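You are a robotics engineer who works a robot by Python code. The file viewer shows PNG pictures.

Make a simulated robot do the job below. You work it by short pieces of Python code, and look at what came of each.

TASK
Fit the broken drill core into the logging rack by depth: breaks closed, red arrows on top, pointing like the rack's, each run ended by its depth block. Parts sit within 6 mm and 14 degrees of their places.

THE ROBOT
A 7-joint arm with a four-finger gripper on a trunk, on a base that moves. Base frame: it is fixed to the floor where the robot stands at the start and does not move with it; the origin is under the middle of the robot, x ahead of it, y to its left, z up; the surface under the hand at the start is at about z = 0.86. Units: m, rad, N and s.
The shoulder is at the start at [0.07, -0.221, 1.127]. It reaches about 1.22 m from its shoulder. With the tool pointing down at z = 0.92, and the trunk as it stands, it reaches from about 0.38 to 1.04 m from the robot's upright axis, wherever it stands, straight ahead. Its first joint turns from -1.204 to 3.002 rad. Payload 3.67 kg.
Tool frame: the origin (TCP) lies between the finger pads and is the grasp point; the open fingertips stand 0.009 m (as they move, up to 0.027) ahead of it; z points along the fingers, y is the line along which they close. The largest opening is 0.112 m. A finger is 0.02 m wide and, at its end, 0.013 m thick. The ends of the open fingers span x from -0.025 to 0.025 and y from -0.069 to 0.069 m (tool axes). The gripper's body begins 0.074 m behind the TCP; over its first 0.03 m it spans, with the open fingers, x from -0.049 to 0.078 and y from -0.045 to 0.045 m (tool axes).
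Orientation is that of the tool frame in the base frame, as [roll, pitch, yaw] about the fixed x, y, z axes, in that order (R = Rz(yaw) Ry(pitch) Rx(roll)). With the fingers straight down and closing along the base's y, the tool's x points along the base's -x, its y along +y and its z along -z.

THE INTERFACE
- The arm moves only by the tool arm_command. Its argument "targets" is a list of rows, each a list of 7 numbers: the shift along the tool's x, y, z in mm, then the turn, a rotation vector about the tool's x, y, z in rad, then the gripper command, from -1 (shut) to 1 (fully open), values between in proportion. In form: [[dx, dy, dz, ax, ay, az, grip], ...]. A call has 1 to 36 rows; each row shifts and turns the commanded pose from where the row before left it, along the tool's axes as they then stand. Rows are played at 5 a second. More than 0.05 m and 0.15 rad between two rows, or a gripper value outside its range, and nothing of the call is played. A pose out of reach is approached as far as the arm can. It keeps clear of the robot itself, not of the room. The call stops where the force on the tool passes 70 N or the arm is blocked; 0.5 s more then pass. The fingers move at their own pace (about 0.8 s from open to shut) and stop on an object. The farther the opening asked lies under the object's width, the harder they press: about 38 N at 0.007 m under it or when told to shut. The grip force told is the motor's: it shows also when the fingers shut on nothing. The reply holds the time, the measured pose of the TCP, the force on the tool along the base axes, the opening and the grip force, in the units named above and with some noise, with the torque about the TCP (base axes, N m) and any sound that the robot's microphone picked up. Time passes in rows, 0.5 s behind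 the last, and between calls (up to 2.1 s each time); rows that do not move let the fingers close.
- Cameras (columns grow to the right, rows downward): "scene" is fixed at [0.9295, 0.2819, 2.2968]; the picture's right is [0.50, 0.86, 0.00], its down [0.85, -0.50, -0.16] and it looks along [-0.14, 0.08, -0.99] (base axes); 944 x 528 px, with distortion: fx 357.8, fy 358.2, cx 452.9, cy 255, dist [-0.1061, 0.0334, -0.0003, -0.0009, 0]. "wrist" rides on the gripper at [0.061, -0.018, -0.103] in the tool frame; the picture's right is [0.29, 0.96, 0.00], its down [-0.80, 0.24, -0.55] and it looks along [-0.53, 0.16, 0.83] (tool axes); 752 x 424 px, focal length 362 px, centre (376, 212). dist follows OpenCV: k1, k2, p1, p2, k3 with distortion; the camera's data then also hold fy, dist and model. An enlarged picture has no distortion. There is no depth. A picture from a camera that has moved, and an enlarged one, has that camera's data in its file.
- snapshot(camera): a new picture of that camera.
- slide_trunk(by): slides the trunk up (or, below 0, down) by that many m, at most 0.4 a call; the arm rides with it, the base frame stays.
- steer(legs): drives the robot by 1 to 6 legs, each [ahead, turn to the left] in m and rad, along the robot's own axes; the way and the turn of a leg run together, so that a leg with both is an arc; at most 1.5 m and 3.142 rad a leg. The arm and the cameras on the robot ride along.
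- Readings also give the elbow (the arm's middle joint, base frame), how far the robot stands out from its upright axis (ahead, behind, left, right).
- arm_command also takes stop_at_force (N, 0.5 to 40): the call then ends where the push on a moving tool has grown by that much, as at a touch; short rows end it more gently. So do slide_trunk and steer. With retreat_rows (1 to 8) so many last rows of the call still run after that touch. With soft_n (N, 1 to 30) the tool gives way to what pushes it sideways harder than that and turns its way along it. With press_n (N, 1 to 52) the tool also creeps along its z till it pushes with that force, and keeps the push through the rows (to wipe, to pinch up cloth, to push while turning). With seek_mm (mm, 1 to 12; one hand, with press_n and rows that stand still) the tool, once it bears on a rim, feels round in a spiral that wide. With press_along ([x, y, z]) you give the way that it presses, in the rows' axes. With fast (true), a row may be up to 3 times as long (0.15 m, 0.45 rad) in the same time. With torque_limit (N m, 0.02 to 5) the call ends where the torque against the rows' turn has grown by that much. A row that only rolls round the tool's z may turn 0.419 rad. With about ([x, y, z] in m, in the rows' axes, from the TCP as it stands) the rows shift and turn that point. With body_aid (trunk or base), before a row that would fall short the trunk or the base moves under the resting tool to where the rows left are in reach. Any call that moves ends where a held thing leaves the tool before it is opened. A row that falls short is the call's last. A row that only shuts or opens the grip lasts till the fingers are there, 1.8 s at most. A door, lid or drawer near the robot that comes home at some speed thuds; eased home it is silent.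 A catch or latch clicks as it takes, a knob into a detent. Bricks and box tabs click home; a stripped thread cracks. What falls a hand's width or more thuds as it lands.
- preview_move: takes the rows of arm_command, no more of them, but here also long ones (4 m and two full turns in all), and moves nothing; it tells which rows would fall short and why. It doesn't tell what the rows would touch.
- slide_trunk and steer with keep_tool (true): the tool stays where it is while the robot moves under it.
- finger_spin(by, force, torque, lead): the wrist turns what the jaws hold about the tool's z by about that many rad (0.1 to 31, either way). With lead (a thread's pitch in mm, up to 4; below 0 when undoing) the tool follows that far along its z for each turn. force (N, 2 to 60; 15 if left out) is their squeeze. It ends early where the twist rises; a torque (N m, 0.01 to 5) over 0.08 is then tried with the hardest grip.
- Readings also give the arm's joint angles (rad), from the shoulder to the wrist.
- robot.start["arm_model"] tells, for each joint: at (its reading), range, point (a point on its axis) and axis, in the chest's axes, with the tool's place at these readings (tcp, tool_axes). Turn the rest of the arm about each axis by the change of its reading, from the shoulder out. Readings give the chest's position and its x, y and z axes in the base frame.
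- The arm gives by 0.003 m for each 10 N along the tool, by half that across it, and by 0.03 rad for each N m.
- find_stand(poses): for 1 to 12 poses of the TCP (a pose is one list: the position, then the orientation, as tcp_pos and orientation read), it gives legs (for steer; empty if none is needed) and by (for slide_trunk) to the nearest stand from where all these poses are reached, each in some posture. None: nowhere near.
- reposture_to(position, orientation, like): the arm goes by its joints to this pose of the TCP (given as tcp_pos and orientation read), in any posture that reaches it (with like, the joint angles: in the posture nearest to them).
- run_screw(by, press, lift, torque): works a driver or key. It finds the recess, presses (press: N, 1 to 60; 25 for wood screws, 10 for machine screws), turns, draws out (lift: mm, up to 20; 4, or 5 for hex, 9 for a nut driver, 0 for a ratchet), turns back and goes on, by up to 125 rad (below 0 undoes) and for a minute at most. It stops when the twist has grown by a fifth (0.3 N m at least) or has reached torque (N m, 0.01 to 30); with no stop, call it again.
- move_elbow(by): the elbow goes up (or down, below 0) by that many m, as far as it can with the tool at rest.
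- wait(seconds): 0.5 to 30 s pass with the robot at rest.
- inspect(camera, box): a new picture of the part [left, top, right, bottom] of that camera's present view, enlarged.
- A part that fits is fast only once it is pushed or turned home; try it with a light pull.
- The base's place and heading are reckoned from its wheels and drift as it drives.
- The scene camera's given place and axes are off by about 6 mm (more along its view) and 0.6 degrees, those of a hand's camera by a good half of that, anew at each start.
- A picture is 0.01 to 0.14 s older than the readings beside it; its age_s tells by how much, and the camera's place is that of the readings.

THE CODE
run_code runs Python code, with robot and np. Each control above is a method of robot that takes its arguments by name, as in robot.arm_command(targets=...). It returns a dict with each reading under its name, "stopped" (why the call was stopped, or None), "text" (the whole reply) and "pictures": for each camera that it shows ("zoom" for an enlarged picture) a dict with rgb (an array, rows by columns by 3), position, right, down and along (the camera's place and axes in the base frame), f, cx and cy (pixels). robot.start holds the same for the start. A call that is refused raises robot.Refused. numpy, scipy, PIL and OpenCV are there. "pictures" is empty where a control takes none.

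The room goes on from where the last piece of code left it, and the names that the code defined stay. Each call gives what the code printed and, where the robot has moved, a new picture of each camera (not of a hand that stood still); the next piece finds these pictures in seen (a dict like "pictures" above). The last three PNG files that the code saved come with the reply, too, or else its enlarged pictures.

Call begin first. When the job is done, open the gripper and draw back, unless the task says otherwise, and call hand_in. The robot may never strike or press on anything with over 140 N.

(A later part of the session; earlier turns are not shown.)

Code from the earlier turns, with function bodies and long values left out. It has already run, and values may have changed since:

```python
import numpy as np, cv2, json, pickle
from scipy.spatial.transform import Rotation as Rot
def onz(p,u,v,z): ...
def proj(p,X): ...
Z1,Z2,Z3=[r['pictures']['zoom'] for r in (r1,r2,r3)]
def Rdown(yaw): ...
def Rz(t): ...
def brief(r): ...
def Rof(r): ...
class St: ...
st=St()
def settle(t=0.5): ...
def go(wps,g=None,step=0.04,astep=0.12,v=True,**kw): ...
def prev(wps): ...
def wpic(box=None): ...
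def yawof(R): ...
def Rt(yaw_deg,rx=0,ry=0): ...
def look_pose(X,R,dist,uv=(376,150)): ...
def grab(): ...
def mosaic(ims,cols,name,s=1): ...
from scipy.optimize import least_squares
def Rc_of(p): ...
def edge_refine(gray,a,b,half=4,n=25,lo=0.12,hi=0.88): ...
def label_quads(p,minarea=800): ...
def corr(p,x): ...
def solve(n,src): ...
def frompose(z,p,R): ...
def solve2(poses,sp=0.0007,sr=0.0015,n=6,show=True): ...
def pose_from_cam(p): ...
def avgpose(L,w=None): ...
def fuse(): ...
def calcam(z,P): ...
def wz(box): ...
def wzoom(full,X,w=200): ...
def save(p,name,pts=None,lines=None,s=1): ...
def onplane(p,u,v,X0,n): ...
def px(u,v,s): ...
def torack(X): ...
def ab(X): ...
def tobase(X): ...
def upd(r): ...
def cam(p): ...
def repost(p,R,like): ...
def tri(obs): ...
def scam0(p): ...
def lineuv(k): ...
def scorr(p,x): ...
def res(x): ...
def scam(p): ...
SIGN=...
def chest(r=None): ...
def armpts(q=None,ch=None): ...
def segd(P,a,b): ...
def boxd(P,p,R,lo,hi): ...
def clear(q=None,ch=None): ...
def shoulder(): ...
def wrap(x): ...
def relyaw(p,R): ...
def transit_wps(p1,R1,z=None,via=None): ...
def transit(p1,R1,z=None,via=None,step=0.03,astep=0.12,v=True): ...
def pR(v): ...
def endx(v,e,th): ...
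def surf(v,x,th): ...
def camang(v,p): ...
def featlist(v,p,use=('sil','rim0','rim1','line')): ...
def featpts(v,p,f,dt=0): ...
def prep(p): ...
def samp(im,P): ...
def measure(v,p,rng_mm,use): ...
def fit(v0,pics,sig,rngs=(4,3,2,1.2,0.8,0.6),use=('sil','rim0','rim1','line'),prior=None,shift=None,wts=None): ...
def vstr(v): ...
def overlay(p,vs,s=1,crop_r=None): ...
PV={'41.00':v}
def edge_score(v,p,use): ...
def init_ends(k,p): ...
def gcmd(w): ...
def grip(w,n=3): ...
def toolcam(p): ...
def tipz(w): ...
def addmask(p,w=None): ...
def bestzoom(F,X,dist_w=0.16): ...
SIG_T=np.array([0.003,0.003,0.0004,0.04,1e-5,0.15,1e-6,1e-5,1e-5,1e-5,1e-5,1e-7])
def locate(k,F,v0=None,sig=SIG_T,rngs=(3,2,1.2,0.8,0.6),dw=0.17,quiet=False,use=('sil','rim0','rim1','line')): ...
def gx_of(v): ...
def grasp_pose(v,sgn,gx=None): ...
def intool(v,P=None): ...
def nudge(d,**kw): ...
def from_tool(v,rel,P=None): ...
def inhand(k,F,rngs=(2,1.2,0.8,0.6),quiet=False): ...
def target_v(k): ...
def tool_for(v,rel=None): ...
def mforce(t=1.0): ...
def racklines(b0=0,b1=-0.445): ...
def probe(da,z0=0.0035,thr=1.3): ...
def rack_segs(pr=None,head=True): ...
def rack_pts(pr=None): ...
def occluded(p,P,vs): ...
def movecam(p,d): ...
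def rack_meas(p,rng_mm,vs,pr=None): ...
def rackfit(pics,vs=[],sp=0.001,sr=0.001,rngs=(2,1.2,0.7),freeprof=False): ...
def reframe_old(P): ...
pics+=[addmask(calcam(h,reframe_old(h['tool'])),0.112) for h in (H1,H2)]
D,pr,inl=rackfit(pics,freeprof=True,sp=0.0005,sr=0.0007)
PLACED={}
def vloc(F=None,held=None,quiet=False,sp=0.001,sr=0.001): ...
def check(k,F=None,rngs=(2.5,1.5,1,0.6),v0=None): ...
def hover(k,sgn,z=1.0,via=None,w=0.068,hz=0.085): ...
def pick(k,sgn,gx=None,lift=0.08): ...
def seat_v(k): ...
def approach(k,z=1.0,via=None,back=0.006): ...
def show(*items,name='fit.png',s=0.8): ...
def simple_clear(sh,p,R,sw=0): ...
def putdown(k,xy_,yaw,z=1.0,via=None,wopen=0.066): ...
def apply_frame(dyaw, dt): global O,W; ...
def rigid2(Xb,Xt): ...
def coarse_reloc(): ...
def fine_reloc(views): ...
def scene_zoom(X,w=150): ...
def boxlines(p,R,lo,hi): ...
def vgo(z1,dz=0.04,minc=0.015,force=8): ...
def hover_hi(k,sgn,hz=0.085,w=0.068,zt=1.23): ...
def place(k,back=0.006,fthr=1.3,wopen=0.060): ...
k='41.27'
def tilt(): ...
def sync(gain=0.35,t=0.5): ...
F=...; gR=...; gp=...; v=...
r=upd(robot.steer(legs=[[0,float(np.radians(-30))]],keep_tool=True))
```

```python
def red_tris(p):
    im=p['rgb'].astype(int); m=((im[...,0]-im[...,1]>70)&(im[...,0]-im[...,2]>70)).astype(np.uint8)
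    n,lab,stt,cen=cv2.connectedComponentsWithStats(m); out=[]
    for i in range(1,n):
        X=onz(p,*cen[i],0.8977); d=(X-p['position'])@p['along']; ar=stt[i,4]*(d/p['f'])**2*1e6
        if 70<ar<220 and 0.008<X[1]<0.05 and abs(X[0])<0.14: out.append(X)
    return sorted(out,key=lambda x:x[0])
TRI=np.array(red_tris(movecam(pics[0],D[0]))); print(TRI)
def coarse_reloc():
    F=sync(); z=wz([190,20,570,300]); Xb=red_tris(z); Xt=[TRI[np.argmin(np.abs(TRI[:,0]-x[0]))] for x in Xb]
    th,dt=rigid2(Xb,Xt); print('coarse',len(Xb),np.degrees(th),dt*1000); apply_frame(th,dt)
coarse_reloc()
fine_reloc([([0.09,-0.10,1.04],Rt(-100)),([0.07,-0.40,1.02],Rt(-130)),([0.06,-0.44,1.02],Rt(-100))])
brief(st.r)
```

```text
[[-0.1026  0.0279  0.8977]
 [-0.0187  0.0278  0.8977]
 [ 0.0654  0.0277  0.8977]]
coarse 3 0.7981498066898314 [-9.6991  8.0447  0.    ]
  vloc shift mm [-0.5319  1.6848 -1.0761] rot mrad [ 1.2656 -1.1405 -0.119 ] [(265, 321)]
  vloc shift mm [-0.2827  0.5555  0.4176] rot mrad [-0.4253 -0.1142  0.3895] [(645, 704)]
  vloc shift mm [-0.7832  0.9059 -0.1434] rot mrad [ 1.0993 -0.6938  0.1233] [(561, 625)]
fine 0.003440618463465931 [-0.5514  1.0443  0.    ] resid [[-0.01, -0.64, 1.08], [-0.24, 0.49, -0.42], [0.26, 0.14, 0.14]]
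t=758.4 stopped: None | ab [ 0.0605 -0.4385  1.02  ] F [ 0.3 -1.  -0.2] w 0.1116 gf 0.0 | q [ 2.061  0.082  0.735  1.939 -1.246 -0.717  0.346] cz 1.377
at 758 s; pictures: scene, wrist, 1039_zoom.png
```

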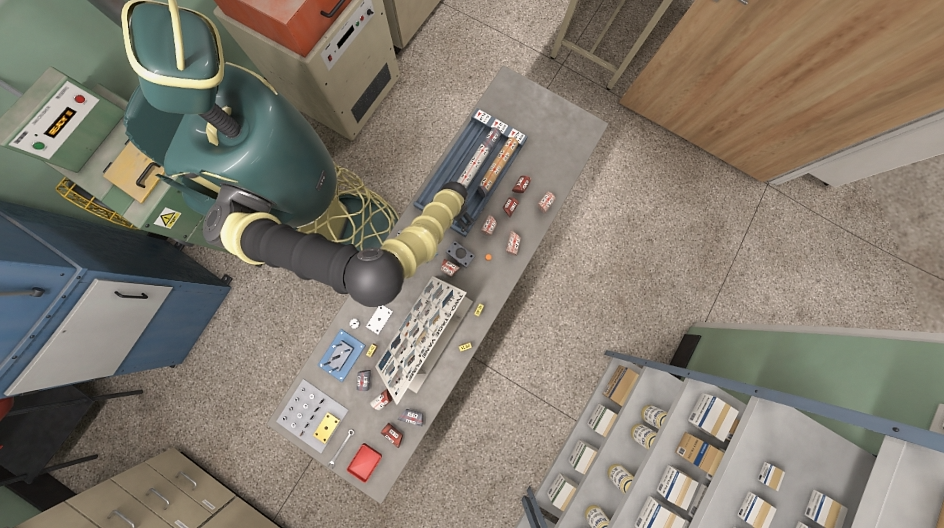

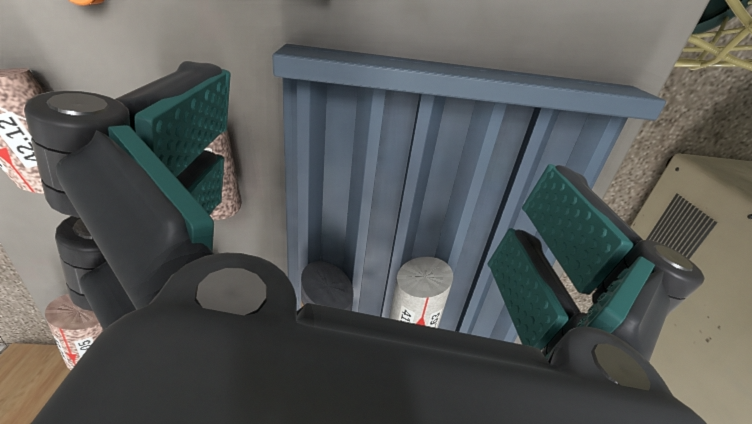

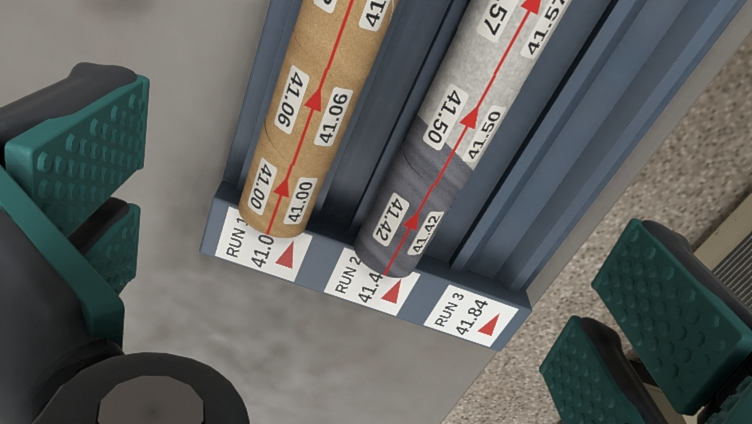

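```python
k='41.27'
a1=hover_hi(k,+1); brief(st.r); print('tilt',tilt())
gp,gR=grasp_pose(PV[k],+1); go([(gp+[0,0,0.085],gR)],step=0.005,v=False); vgo(gp[2]+0.045,0.02); print('tilt',tilt()); show(a1,s=1)
```

```text
clearance [139, 107, 76, 53, 45, 46, 46] {'upper': 0.449, 'fore': 0.089, 'wrist': 0.059, 'body': 0.046} elbow [ 0.0407 -1.0774  1.5913]
  41.27 c [ 0.3189 -1.1604  0.883 ] yaw 17.1 pitch 0.0 roll 0.1 sil-1:22/23 sil1:22/24 rim0:14/14 rim1:58/68 line0:19/19
  moved from scene estimate [-2.9974  1.1281 -0.1945]
t=786.0 stopped: None | ab [ 0.3207 -1.1598  0.9863] F [ 0.5  0.3 -0.2] w 0.0676 gf 0.0 | q [ 2.192  0.627 -0.286  1.496 -0.175 -0.571  2.56 ] cz 1.378
tilt 0.05124688946610526
  clearance [44, 50] {'upper': 0.416, 'fore': 0.068, 'wrist': 0.058, 'body': 0.05} elbow [ 0.0544 -1.0794  1.5632]
tilt 0.046193324226124245
at 791 s; pictures: scene, wrist, fit.png
```

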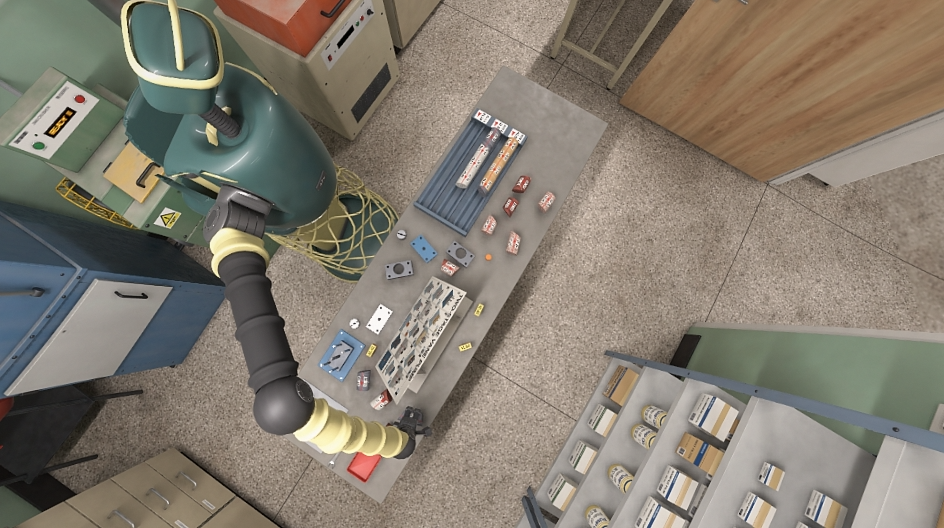

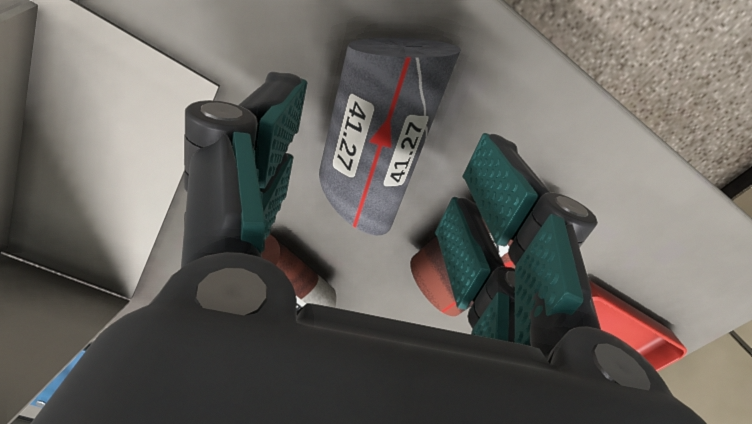

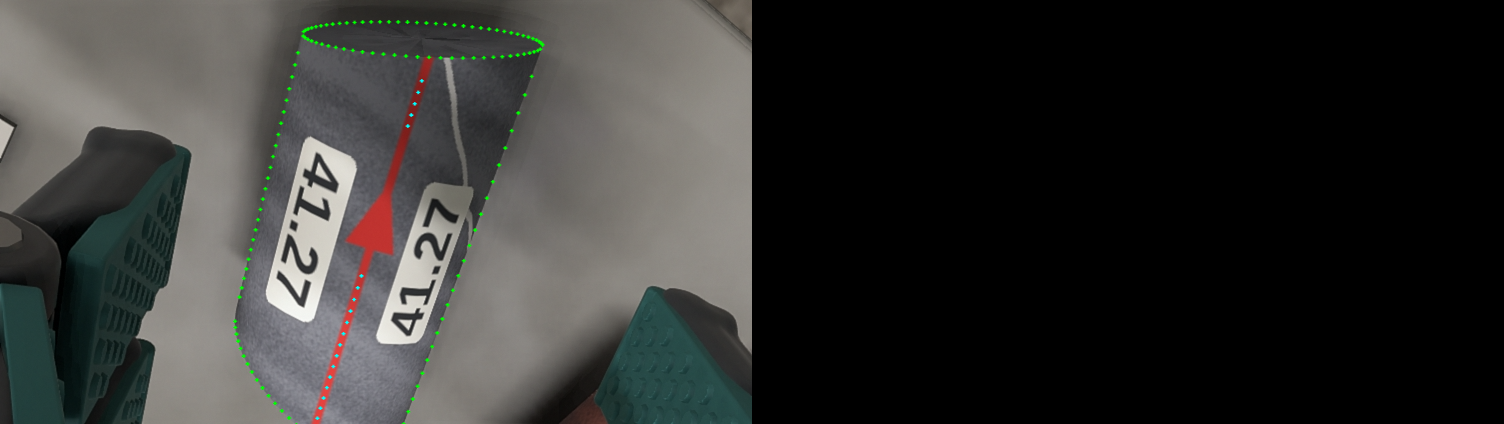

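```python
a2=pick(k,+1); print(clear(),tilt()); vgo(1.23,0.09)
a3=approach(k,z=1.23); print(clear(),ab(st.r['elbow'])); a4=place(k); brief(st.r); show(a2,a4)
```

```text
41.27 c [ 0.3201 -1.1606  0.8829] yaw 17.2 pitch 0.0 roll 0.3 sil-1:23/24 sil1:23/23 rim0:6/6 rim1:66/68 line0:19/19
  in tool [ 0.4963 -0.6793 17.0462]
  grip 0.0475 33.8
  load [-0.21, -0.12, -3.77] w 0.0475
  41.27 c [ 0.3199 -1.1607  0.9629] yaw 17.0 pitch 0.1 roll 0.3 sil-1:9/9 sil1:1/1 rim0:5/5 rim1:64/67 line0:19/19
  in hand mm [ 0.4302  0.0416 17.2908] yaw,pitch,roll [ 0.0519 -0.1374  0.2659]
{'upper': np.float64(0.444), 'fore': np.float64(0.086), 'wrist': np.float64(0.059), 'body': np.float64(0.045)} 0.06706295991027374
  clearance [44, 92, 172] {'upper': 0.574, 'fore': 0.298, 'wrist': 0.211, 'body': 0.172} elbow [-0.0543 -1.0501  1.7352]
  in hand mm [ 0.4981  0.0428 17.2137] yaw,pitch,roll [ 0.013  -0.1635  0.0797]
{'upper': np.float64(0.355), 'fore': np.float64(0.275), 'wrist': np.float64(0.323), 'body': np.float64(0.263)} [ 0.0858 -0.6784  1.5115]
  vloc shift mm [ 0.154  -0.0345  0.472 ] rot mrad [-0.3291  0.0896 -0.0721] [(211, 281)]
  vis [ 1.5808 -6.7309  3.5961] f0 [ 0.0224 -0.0004 -3.72  ]
  touch after 10 steps [[0.1, -0.2, -0.1], [-0.4, -0.3, 0.2], [-0.4, -2.2, -0.3]] vis [-0.5774  3.2044  1.1925]
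  down [[-1.2, -1.2, 0.5], [-0.7, -0.7, 0.5], [-0.1, -2.0, 1.1], [-0.4, -1.8, 1.5], [-0.1, -3.0, 4.2]]
  41.27 c [ 0.0837 -0.3083  0.8953] yaw -90.5 pitch 3.5 roll 0.0 sil-1:21/24 sil1:22/24 rim0:11/18 rim1:19/30 line0:19/19
  PLACED 41.27 off mm [-0.2663  1.7319 -0.2097] deg [-0.4512  3.5322  0.0468]
t=851.4 stopped: None | ab [ 0.0825 -0.3055  0.9668] F [-0.4  0.7  0.6] w 0.0602 gf 0.0 | q [ 1.869 -0.089  0.817  1.599 -1.189 -0.824  0.098] cz 1.379
at 851 s; pictures: scene, wrist, fit.png
```

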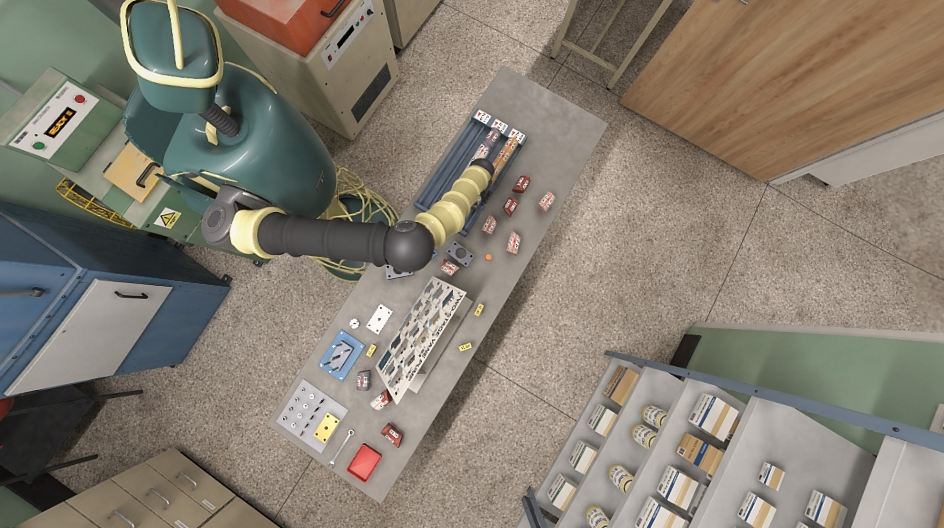

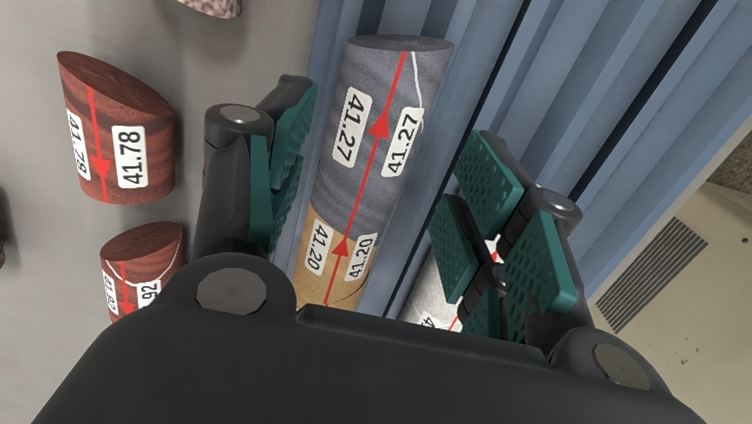

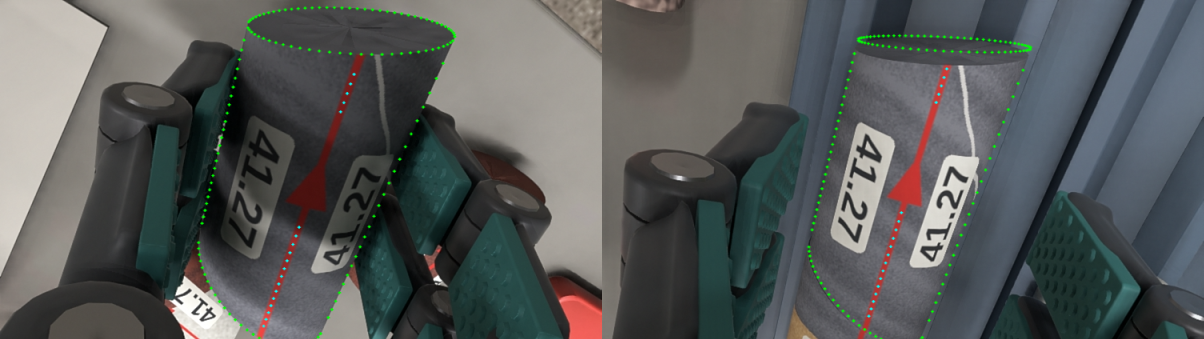

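```python
def check(k,F=None,rngs=(2,1.2,0.8,0.6),v0=None):
    F=F or sync(); t=target_v(k); PLACED[k]=t if v0 is None else v0
    P=vloc(F,None,True); F=calcam(F,P); keep=st.est; st.est=P
    sig=SIG_T.copy(); sig[2]=0.001; sig[4]=0.02; use=('sil','rim0','rim1','line','noface')
    p=bestzoom(F,t[:3],0.19); st.est=keep; cands=[]
    for db in np.arange(-0.004,0.0061,0.0005):
        vv=PLACED[k].copy(); vv[:3]=t[:3]+[0,db,0]; vv[3:6]=t[3:6]; cands.append((edge_score(vv,p,('rim0','rim1','noface')),db,vv))
    vv=max(cands,key=lambda c:c[0])[2]
    v,info=fit(vv,[p],sig,rngs=rngs,use=use); PLACED[k]=v
    print('  PLACED',k,'off mm',(v[:3]-t[:3])*1000,'deg',np.degrees(wrap(v[3:6]-t[3:6])),info[0]); return v,p
a4=check(k)
k='41.35'
print('rel',np.degrees(relyaw(*grasp_pose(PV[k],+1))),np.degrees(relyaw(*grasp_pose(PV[k],-1))))
a1=hover_hi(k,-1,hz=0.12); brief(st.r); show(a4,a1)
```

```text
PLACED 41.27 off mm [-0.4141  3.2778 -1.3304] deg [ 0.0938 -0.2204  0.1213] sil-1:21/24 sil1:24/24 rim0:14/18 rim1:31/31 line0:19/19
rel 149.22100114078202 -30.778998859217943
  clearance [177, 154, 134, 118, 102, 87] {'upper': 0.558, 'fore': 0.162, 'wrist': 0.116, 'body': 0.087} elbow [-0.0473 -1.089   1.6996]
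  41.35 c [ 0.0867 -1.1458  0.8836] yaw -61.9 pitch -0.0 roll 0.2 sil-1:24/24 sil1:22/24 rim0:68/69 rim1:32/32 line0:19/19
  moved from scene estimate [-0.3112  0.4161 -0.045 ]
t=878.9 stopped: None | ab [ 0.0877 -1.1456  1.0203] F [ 0.2 -0.6  0. ] w 0.068 gf 0.1 | q [ 2.52   0.586 -0.592  2.093 -0.202 -0.225  0.724] cz 1.377
at 879 s; pictures: scene, wrist, fit.png
```

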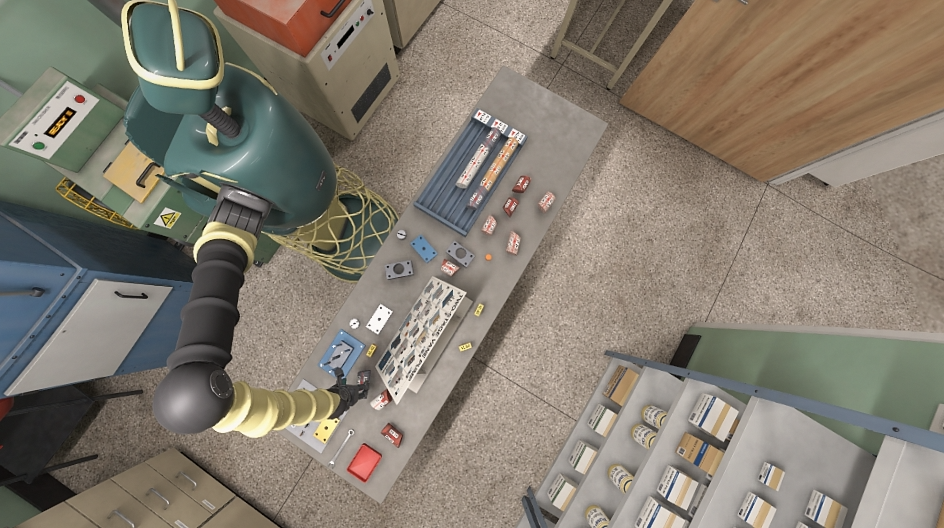

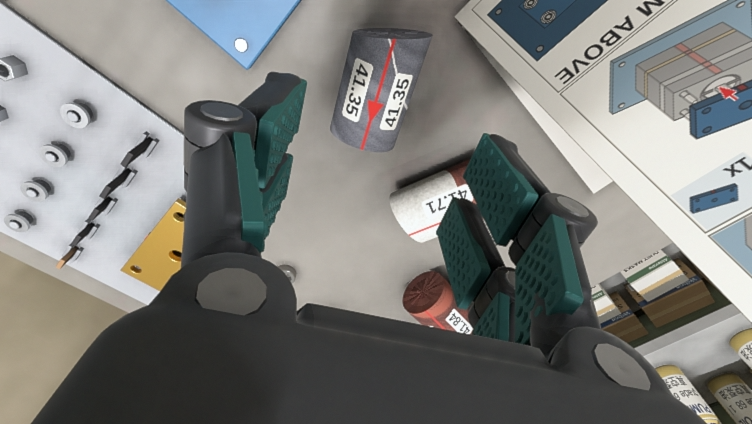

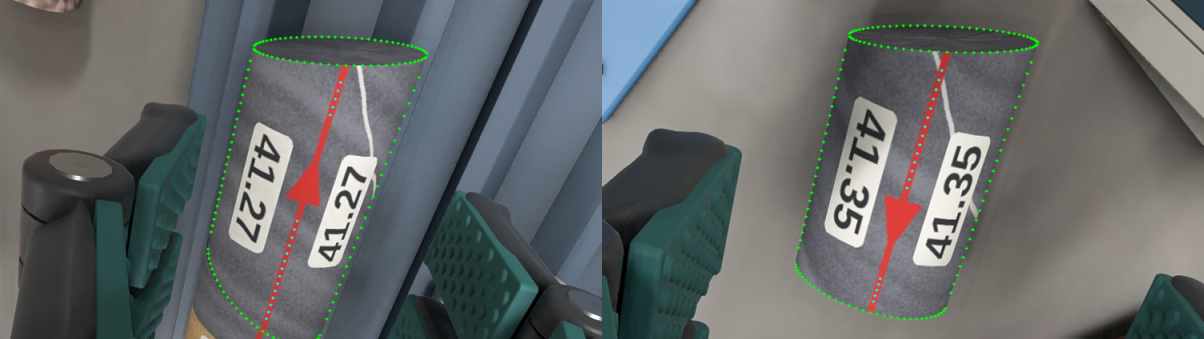

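```python
def fing_clear(p,R,w): return min(boxd(SIGNF,p,R,[-0.026,-(w/2+0.023),-0.075],[0.026,w/2+0.023,-0.01]),boxd(SIGNF,p,R,[-0.026,-(w/2+0.016),-0.01],[0.026,w/2+0.016,0.026]))
uu,vv=np.meshgrid(np.linspace(0,1,150),np.linspace(0,1,85))
SIGNF=(SIGN[0]+uu[...,None]*(SIGN[1]-SIGN[0])+vv[...,None]*(SIGN[3]-SIGN[0])).reshape(-1,3)
def body_clear(p,R): return boxd(SIGNF,p,R,[-0.049,-0.045,-0.15],[0.085,0.045,-0.074])
for kk in ('41.35','41.71','41.84','41.99'):
    for sg in (1,-1):
        gp,gR=grasp_pose(PV[kk],sg); print(kk,sg,'fing',[round(min(fing_clear(gp+[0,0,h],gR,0.064) for h in np.arange(0,0.3,0.01))*1000)],'body',round(min(body_clear(gp+[0,0,h],gR) for h in np.arange(0,0.3,0.01))*1000),'rel',round(np.degrees(relyaw(gp,gR))))
t=target_v(k); print(prev(transit_wps(t[:3]+[0,0,0.017],Rt(90),1.23)))
```

```text
41.35 1 fing [15] body 45 rel 149
41.35 -1 fing [15] body 45 rel -31
41.71 1 fing [43] body 0 rel -81
41.71 -1 fing [43] body 24 rel 99
41.84 1 fing [118] body 122 rel -157
41.84 -1 fing [118] body 118 rel 23
41.99 1 fing [4] body 15 rel 155
41.99 -1 fing [4] body 15 rel -25
every row is in reach
at 879 s; pictures: scene, wrist
```

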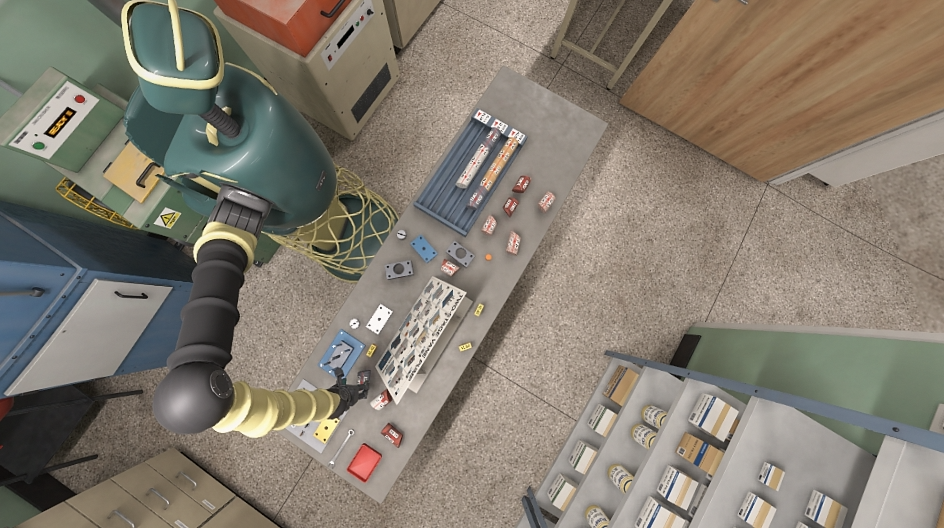

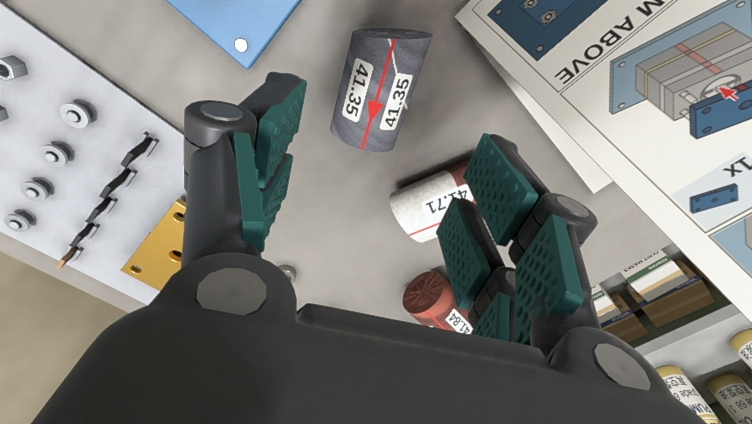

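```python
F=sync(); print('sign corner',onz(F,456,16,0.865),'edge',onplane(F,610,183,SIGN[0],np.cross(SIGN[1]-SIGN[0],[0,1,0])),onplane(F,752,323,SIGN[0],np.cross(SIGN[1]-SIGN[0],[0,1,0])))
grip(0.064); gp,gR=grasp_pose(PV[k],-1); go([(gp+[0,0,0.075],gR)],step=0.005,stop_at_force=6,v=False)
F=sync(); v,p=locate(k,F); PV[k]=v
a2=pick(k,-1); print(clear(),tilt()); vgo(1.23,0.09)
a3=approach(k,z=1.23); print(clear(),ab(st.r['elbow'])); a4=place(k); brief(st.r); show(a2,a4)
```

```text
sign corner [ 0.0949 -1.0803  0.865 ] edge [ 0.1694 -1.0829  0.9897] [ 0.2029 -1.0813  1.0484]
  41.35 c [ 0.0868 -1.1458  0.8835] yaw -61.9 pitch -0.0 roll 0.3 sil-1:23/24 sil1:22/24 rim0:65/68 rim1:31/31 line0:19/19
  41.35 c [ 0.0869 -1.1461  0.8831] yaw -61.9 pitch -0.0 roll 0.4 sil-1:20/20 sil1:23/24 rim0:67/69 rim1:20/20 line0:19/19
  in tool [-0.3402  0.7889 16.8148]
  grip 0.0474 30.4
  load [0.23, 0.32, -3.15] w 0.0474
  41.35 c [ 0.0875 -1.1462  0.9619] yaw -61.8 pitch 0.1 roll 0.9 sil1:5/5 rim0:64/64 rim1:18/18 line0:19/19
  in hand mm [ 0.7076  0.0514 17.2489] yaw,pitch,roll [179.9854  -0.027    1.0261]
{'upper': np.float64(0.531), 'fore': np.float64(0.14), 'wrist': np.float64(0.097), 'body': np.float64(0.069)} 0.05642978026451226
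  clearance [106, 145, 204] {'upper': 0.612, 'fore': 0.322, 'wrist': 0.242, 'body': 0.204} elbow [-0.1894 -1.0343  1.8276]
  !dev [ 3.4784 -0.9585 -2.6791] tilt 0.01
  in hand mm [ 0.7106  0.0373 17.1582] yaw,pitch,roll [179.9757  -0.0475   0.967 ]
{'upper': np.float64(0.508), 'fore': np.float64(0.276), 'wrist': np.float64(0.253), 'body': np.float64(0.228)} [-0.0284 -0.5697  1.6188]
  vloc shift mm [ 0.5667 -0.7215  0.3283] rot mrad [-0.1745 -0.0278  0.1542] [(140, 155)]
  vis [-1.0069 -5.9424  3.663 ] f0 [-0.1102 -0.1454 -3.28  ]
  touch after 9 steps [[0.5, -0.9, 0.2], [0.5, -2.5, 1.6], [0.4, -2.7, -1.1]] vis [0.3042 1.52   1.4777]
  down [[0.3, -3.7, 1.1], [0.3, -2.8, 1.5], [0.9, -2.7, 1.0], [1.0, -2.8, 3.2], [0.2, -3.3, 3.4], [0.1, -3.0, 2.8], [-0.9, -0.7, 6.1]]
  PLACED 41.35 off mm [ 0.4074  3.0756 -0.1294] deg [-0.0023 -0.4162  0.3063] sil-1:24/24 sil1:23/24 rim0:23/31 rim1:31/31 line0:19/19
t=942.0 stopped: None | ab [ 0.0851 -0.3829  0.9678] F [ 0.  -0.3  0.5] w 0.0598 gf 0.1 | q [ 2.166 -0.372  0.375  1.747 -0.258 -0.403  2.573] cz 1.377
at 942 s; pictures: scene, wrist, fit.png
```

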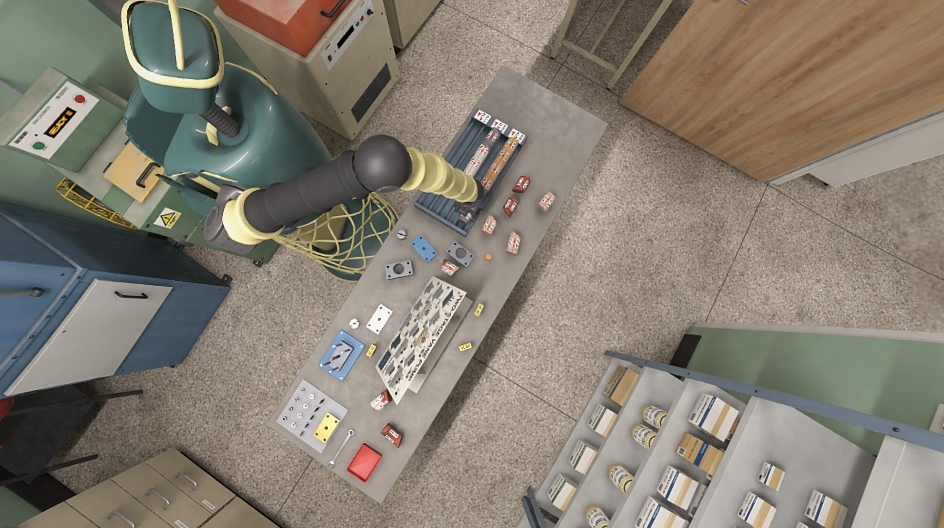

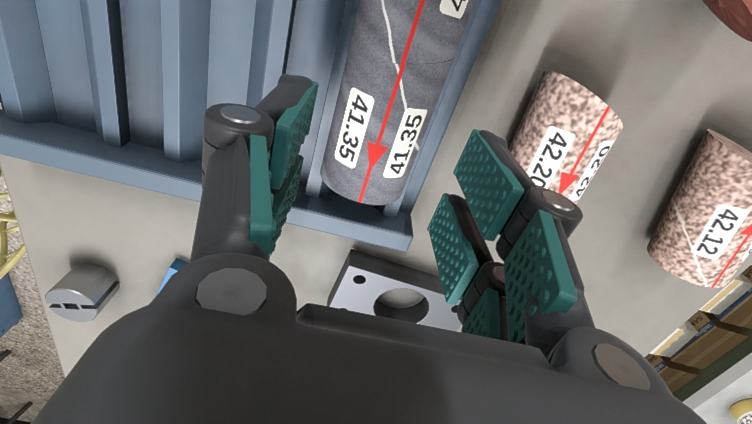

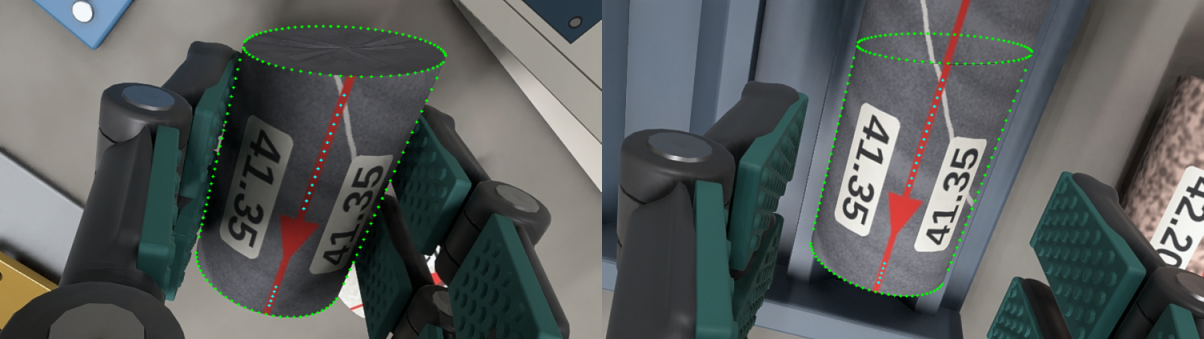

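```python
grip(0.075)
transit([0.03,-1.03,1.23],Rt(170),z=1.23,v=False); sync(); vgo(1.04,0.07); F=sync(); B1=wzoom(F,[0.054,-1.029,0.885],170)
transit([0.04,-1.03,1.04],Rt(110),v=False); print(clear()); F=sync(); B2=wzoom(F,[0.054,-1.029,0.885],170)
mosaic([B1['rgb'],B2['rgb']],2,'fit.png')
```

```text
clearance [188, 156, 125] {'upper': 0.568, 'fore': 0.209, 'wrist': 0.161, 'body': 0.125} elbow [-0.0382 -1.013   1.7346]
  !dev [ 0.2209  0.2785 -3.4181] tilt 0.03
{'upper': np.float64(0.567), 'fore': np.float64(0.203), 'wrist': np.float64(0.155), 'body': np.float64(0.113)}
at 966 s; pictures: scene, wrist, fit.png
```

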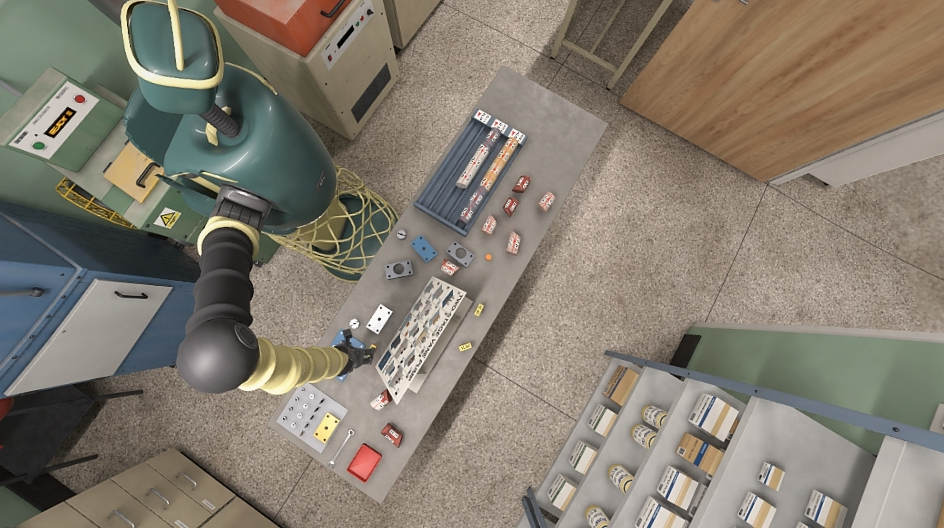

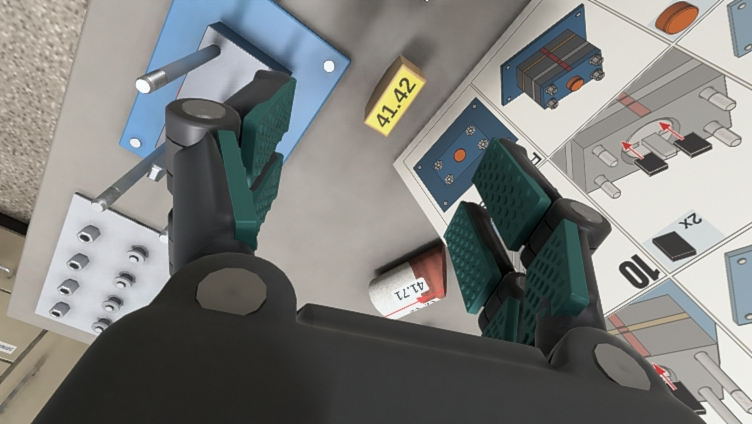

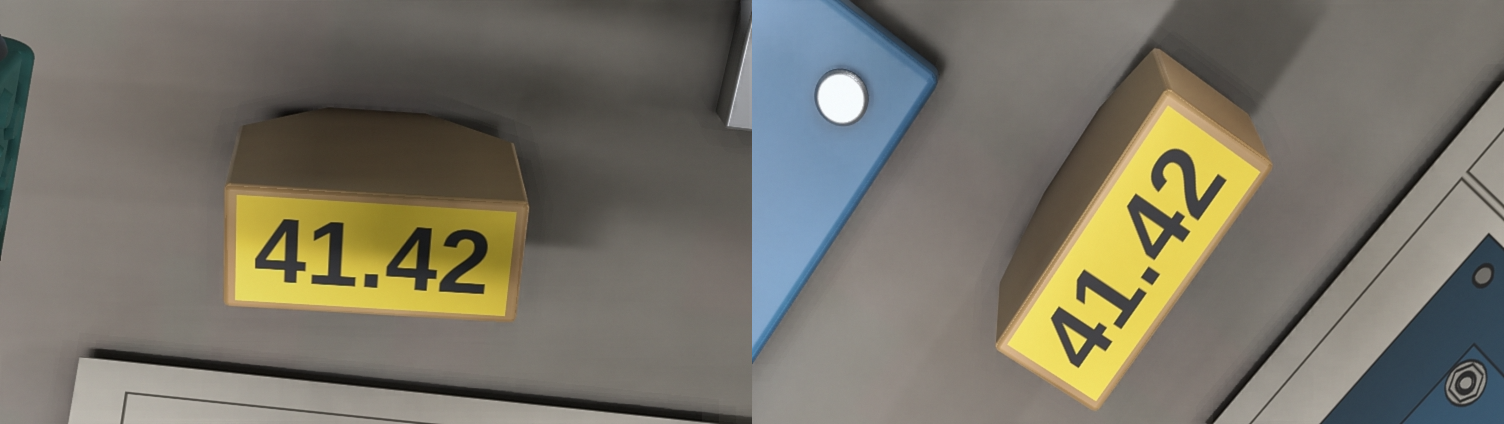

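```python
c1=[(226,184),(529,206),(516,321),(225,305)]; c2=[(996-752,347),(1169-752,88),(1272-752,161),(1099-752,410)]
TC=np.array([tri([(B1,a),(B2,b)]) for a,b in zip(c1,c2)]); print(TC,[np.linalg.norm(TC[i]-TC[i-1]) for i in range(4)])
zt=TC[:,2].mean(); T1=np.array([onz(B1,*a,zt) for a in c1]); print(T1,[np.linalg.norm(T1[i]-T1[i-1]) for i in range(4)])
d=T1[1]-T1[0]; n=np.cross(d,[0,0,1]); n/=np.linalg.norm(n)
for uv in [(242,126),(323,108),(428,114),(514,143)]:
    X=onplane(B1,*uv,T1[0],n); print((X-(T1[0]+T1[1])/2)@d/np.linalg.norm(d),X[2])
print('label',[onz(B1,*uv,zt) for uv in [(237,195),(515,212),(505,316),(235,301)]])
# studs: scene (Z3) and wrist F
print('stud top',tri([(F,(143,86)),(scam(Z3),(363,70))]),'base',onz(F,215,50,0.885))
print('stud top2',tri([(F,(98,206)),(scam(Z3),(331,118))]))
print('blue corner',onz(F,351,58,0.868))
```

```text
[[ 0.0452 -1.0534  0.9057]
 [ 0.0428 -1.0071  0.9069]
 [ 0.0615 -1.006   0.9068]
 [ 0.065  -1.0524  0.9047]] [np.float64(0.019832042409409428), np.float64(0.046358483605010915), np.float64(0.01870799041676585), np.float64(0.046524759245889426)]
[[ 0.0448 -1.0532  0.906 ]
 [ 0.0429 -1.0069  0.906 ]
 [ 0.0617 -1.0059  0.906 ]
 [ 0.0642 -1.0522  0.906 ]] [np.float64(0.019455372162991973), np.float64(0.04633108146888191), np.float64(0.018763764153764254), np.float64(0.046376260440463085)]
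-0.02280024207002361 0.8757524395082352
-0.009584650972180043 0.8615598836674451
0.008932642453479972 0.8603927847431196
0.02321575971763664 0.8739083982910194
label [array([ 0.0463, -1.0515,  0.906 ]), array([ 0.0441, -1.0089,  0.906 ]), array([ 0.061 , -1.0078,  0.906 ]), array([ 0.0634, -1.0507,  0.906 ])]
stud top [-0.0608 -1.0784  0.9775] base [-0.061  -1.0787  0.885 ]
stud top2 [-0.0595 -1.1547  0.9829]
blue corner [ 0.0168 -1.0313  0.868 ]
at 966 s; pictures: none, as the robot has not moved
```

```python
def yellow_quad(p,near):
    im=p['rgb'].astype(float); mx=im.max(2)+1; y=(np.minimum(im[...,0],im[...,1])-im[...,2])/mx; gr=im[...,1]/(im[...,0]+1)
    m=((gr>0.86)&(y>0.25)&(mx>60)).astype(np.uint8); m=cv2.morphologyEx(m,cv2.MORPH_OPEN,np.ones((2,2),np.uint8))
    cs,_=cv2.findContours(m,cv2.RETR_EXTERNAL,cv2.CHAIN_APPROX_NONE); u=proj(p,near)
    cs=[c for c in cs if cv2.contourArea(cv2.convexHull(c))>600]; c=min(cs,key=lambda c:np.linalg.norm(c[:,0].mean(0)-u)); h=cv2.convexHull(c)
    ap=cv2.approxPolyDP(h,0.03*cv2.arcLength(h,True),True)[:,0].astype(float); assert len(ap)==4,ap
    g=cv2.GaussianBlur(gr,(0,0),0.8); Ls=[edge_refine(g,ap[i],ap[(i+1)%4],4) for i in range(4)]
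    C=[np.cross(Ls[i-1][0],Ls[i][0]) for i in range(4)]; return np.array([c[:2]/c[2] for c in C])
BL=np.array([0.0428,0.0170])
def bcorn(b): return np.array([[sx*BL[0]/2,sy*BL[1]/2,0] for sx,sy in ((-1,-1),(1,-1),(1,1),(-1,1))])@pR(b).T+b[:3]
def blockfit(p,b0,sig):
    Q=yellow_quad(p,b0[:3]); U0=proj(p,bcorn(b0)); U0+=Q.mean(0)-U0.mean(0); Q=np.array([Q[np.argmin(np.linalg.norm(Q-u,axis=1))] for u in U0]); sig=np.array(sig)
    s=least_squares(lambda x:np.r_[(proj(p,bcorn(b0+x*sig))-Q).ravel()/0.5,x],np.zeros(6)); b=b0+s.x*sig
    print('  block top',b[:3],'yaw %.1f pitch %.1f roll %.1f'%tuple(np.degrees(b[3:])),'rms px %.2f'%(0.5*np.sqrt(np.mean(s.fun[:8]**2)))); p['Q']=Q; return b
SB_T=[0.01,0.01,0.0005,0.1,1e-4,1e-4]
BV={'B41.42':np.r_[0.0535,-1.0297,0.906,np.radians(92.5),0,0]}
for p in (B1,B2):
    b=blockfit(p,BV['B41.42'],SB_T); X=np.array([onz(p,*c,0.906) for c in p['Q']]); print([round(np.linalg.norm(X[i]-X[i-1])*1000,2) for i in range(4)])
k='B41.42'; BV[k]=b
BD=0.012; BZ=tipz(0.046)-BD     # block top sits this far along the tool's z
def bgrasp(b,sgn): return b[:3]+[0,0,BZ],Rdown(b[3]+sgn*np.pi/2)
grip(0.064); gp,gR=bgrasp(b,+1); transit(np.r_[gp[:2],1.04],gR,v=False); sync(); vgo(gp[2]+0.05,0.04)
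F=sync(); p=bestzoom(F,b[:3],0.14); b=blockfit(p,b,SB_T); BV[k]=b; save(p,'fit.png',pts=bcorn(b));
```

```text
block top [ 0.0534 -1.0298  0.9065] yaw 92.9 pitch -0.0 roll 0.0 rms px 0.16
[np.float64(17.03), np.float64(42.94), np.float64(17.01), np.float64(42.96)]
  block top [ 0.0538 -1.0302  0.9065] yaw 92.9 pitch 0.0 roll 0.0 rms px 0.18
[np.float64(17.01), np.float64(42.96), np.float64(16.99), np.float64(42.94)]
  clearance [93, 75] {'upper': 0.517, 'fore': 0.154, 'wrist': 0.107, 'body': 0.075} elbow [ 0.0184 -1.0147  1.6712]
Traceback (most recent call last):
  File "code69", line 24, in <module>
    F=sync(); p=bestzoom(F,b[:3],0.14); b=blockfit(p,b,SB_T); BV[k]=b; save(p,'fit.png',pts=bcorn(b));
                                          ~~~~~~~~^^^^^^^^^^
  File "code69", line 13, in blockfit
    Q=yellow_quad(p,b0[:3]); U0=proj(p,bcorn(b0)); U0+=Q.mean(0)-U0.mean(0); Q=np.array([Q[np.argmin(np.linalg.norm(Q-u,axis=1))] for u in U0]); sig=np.array(sig)
  File "code69", line 7, in yellow_quad
    ap=cv2.approxPolyDP(h,0.03*cv2.arcLength(h,True),True)[:,0].astype(float); assert len(ap)==4,ap
                                                                                      ^^^^^^^^^^
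AssertionError: [[273. 162.]
 [323. 149.]
 [500. 199.]
 [473. 279.]
 [259. 222.]]
at 975 s; pictures: scene, wrist, 1270_zoom.png
```

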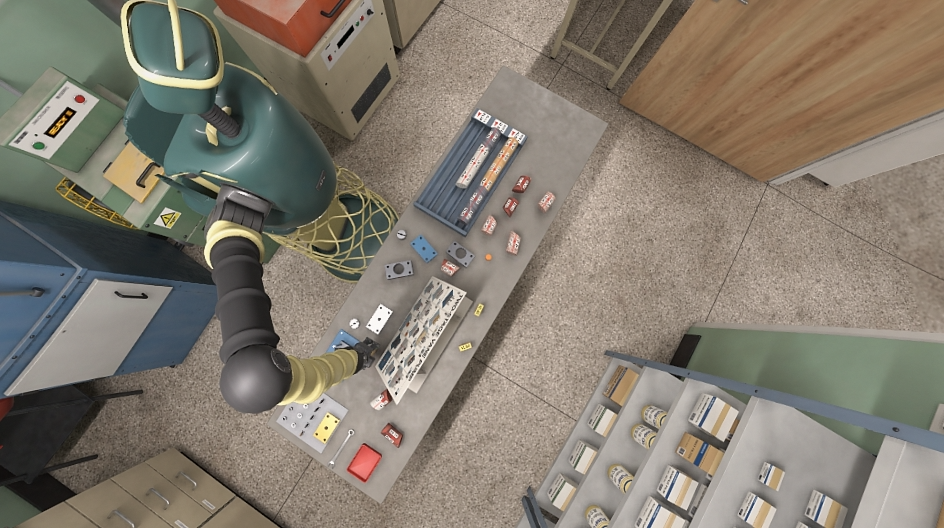

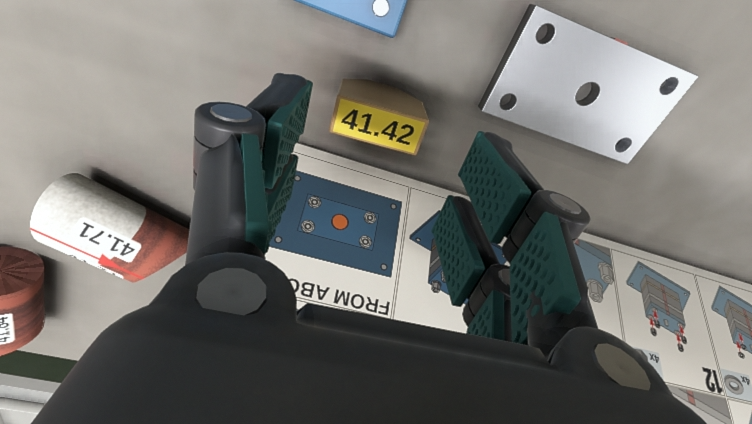

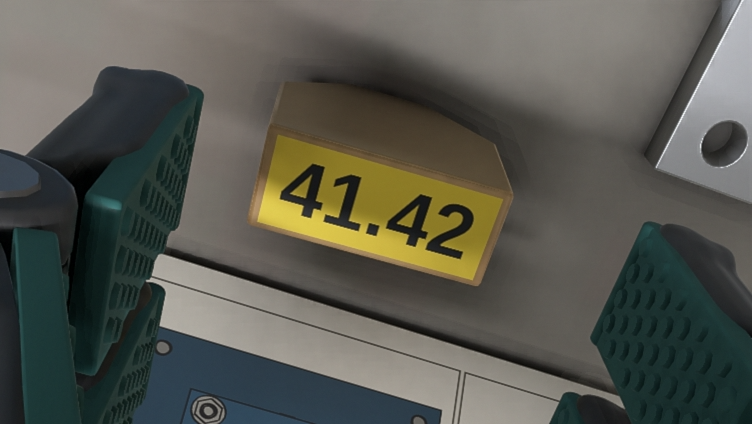

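```python
BL=np.array([0.043,0.017])
def yellow_quad(p,near):
    im=cv2.GaussianBlur(p['rgb'].astype(np.float32),(0,0),0.8); y=(np.minimum(im[...,0],im[...,1])-im[...,2])/(im[...,0]+8); u=proj(p,near)
    sc=p['f']/((near-p['position'])@p['along']); yy,xx=np.mgrid[:y.shape[0],:y.shape[1]]; dist=np.hypot(xx-u[0],yy-u[1])/sc
    thr=0.72*np.percentile(y[dist<0.014],85); m=((y>thr)&(dist<0.032)).astype(np.uint8); m=cv2.morphologyEx(m,cv2.MORPH_OPEN,np.ones((2,2),np.uint8))
    cs,_=cv2.findContours(m,cv2.RETR_EXTERNAL,cv2.CHAIN_APPROX_NONE); h=cv2.convexHull(max(cs,key=lambda c:cv2.contourArea(cv2.convexHull(c))))
    ap=cv2.approxPolyDP(h,0.03*cv2.arcLength(h,True),True)[:,0].astype(float); assert len(ap)==4,ap
    Ls=[edge_refine(y,ap[i],ap[(i+1)%4],3) for i in range(4)]
    C=[np.cross(Ls[i-1][0],Ls[i][0]) for i in range(4)]; return np.array([c[:2]/c[2] for c in C])
b=blockfit(p,b,SB_T); BV[k]=b
def bdescend(k,sgn):
    b=BV[k]; gp,gR=bgrasp(b,sgn)
    r=go([(gp+[0,0,0.025],gR),(gp,gR)],step=0.004,stop_at_force=4,v=False)
    if r['stopped']: raise RuntimeError(r['text'])
    F=sync(); p=bestzoom(F,b[:3],0.13); b=blockfit(p,b,[0.01,0.01,0.002,0.1,1e-4,1e-4]); d=intool(b)[0]; print('  in tool',d*1000,clear())
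    e=d-[0,0,BZ]; assert np.linalg.norm(e)<0.004
    if np.linalg.norm(e)>0.0005:
        nudge(st.cmd[1]@e,v=False); F=sync(0); p=bestzoom(F,b[:3],0.13); b=blockfit(p,b,[0.01,0.01,0.002,0.1,1e-4,1e-4]); print('  in tool',intool(b)[0]*1000)
    st.rel=intool(b); return b,p
b,p=bdescend(k,+1); save(p,'fit.png',pts=bcorn(b));
```

```text
block top [ 0.0533 -1.0301  0.9062] yaw 93.3 pitch 0.0 roll 0.0 rms px 0.35
  block top [ 0.0538 -1.0304  0.9058] yaw 93.3 pitch -0.0 roll -0.0 rms px 0.59
  in tool [-0.4686  0.4445 14.553 ] {'upper': np.float64(0.471), 'fore': np.float64(0.131), 'wrist': np.float64(0.083), 'body': np.float64(0.051)}
  block top [ 0.0541 -1.03    0.9063] yaw 93.4 pitch -0.0 roll -0.0 rms px 0.48
  in tool [-0.5886 -0.0425 13.0157]
at 980 s; pictures: scene, wrist, fit.png
```

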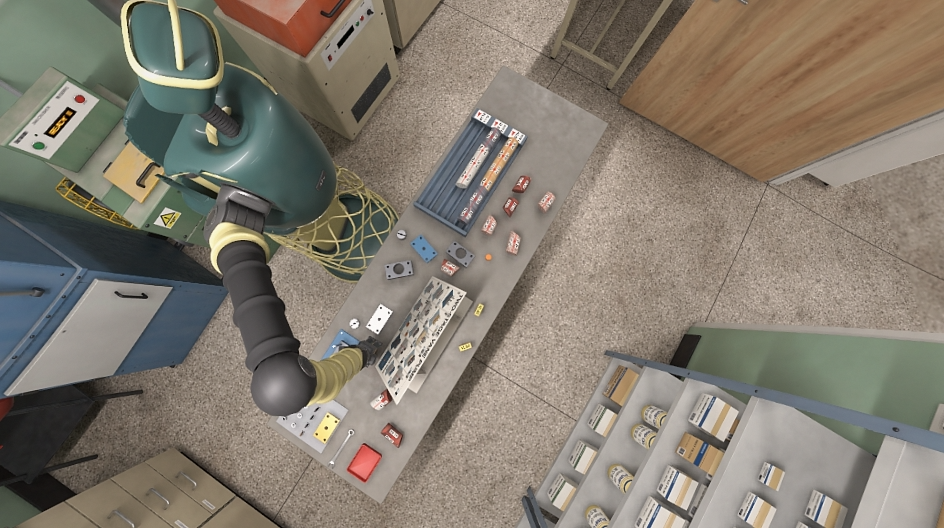

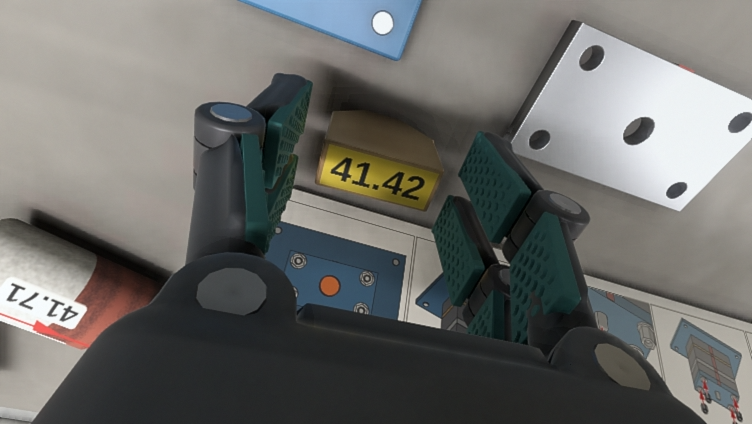

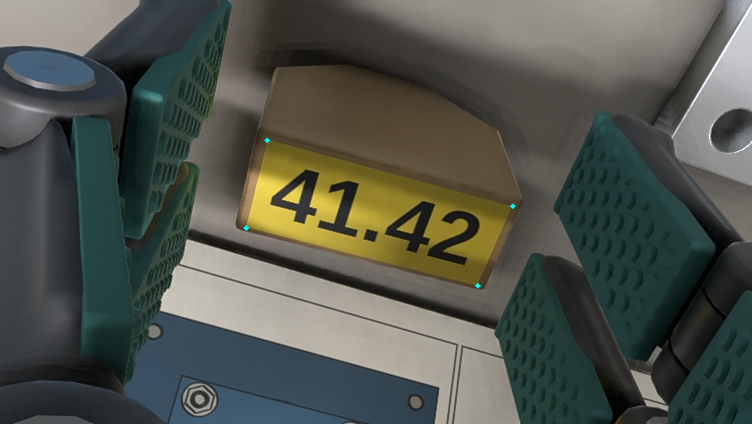

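```python
def b_from_tool():
    p,R=st.est; return np.r_[p+R@st.rel[0],Rot.from_matrix(R@st.rel[1]).as_euler('ZYX')]
def binhand(F):
    b0=b_from_tool(); p=bestzoom(F,b0[:3],0.13); b=blockfit(p,b0,[0.003,0.003,0.003,0.05,0.01,0.02]); st.rel=intool(b); print('  in hand',st.rel[0]*1000); return b,p
def bclose():
    grip(0.051,2); r=grip(0.0425,3); print('  grip',r['width'],r['gripper_force'])
    nudge([0,0,0.015],step=0.004,v=False); nudge([0,0,0.04],step=0.015,v=False); F=sync(); print('  w',st.r['width'],st.r['gripper_force']); return binhand(F)
b,p=bclose(); save(p,'fit.png',pts=bcorn(b));
```

```text
grip 0.0468 18.5
  w 0.0468 18.6
  block top [ 0.0536 -1.03    0.9619] yaw 93.2 pitch 0.5 roll -1.3 rms px 0.26
  in hand [-0.5364 -0.0252 12.3821]
at 985 s; pictures: scene, wrist, fit.png
```

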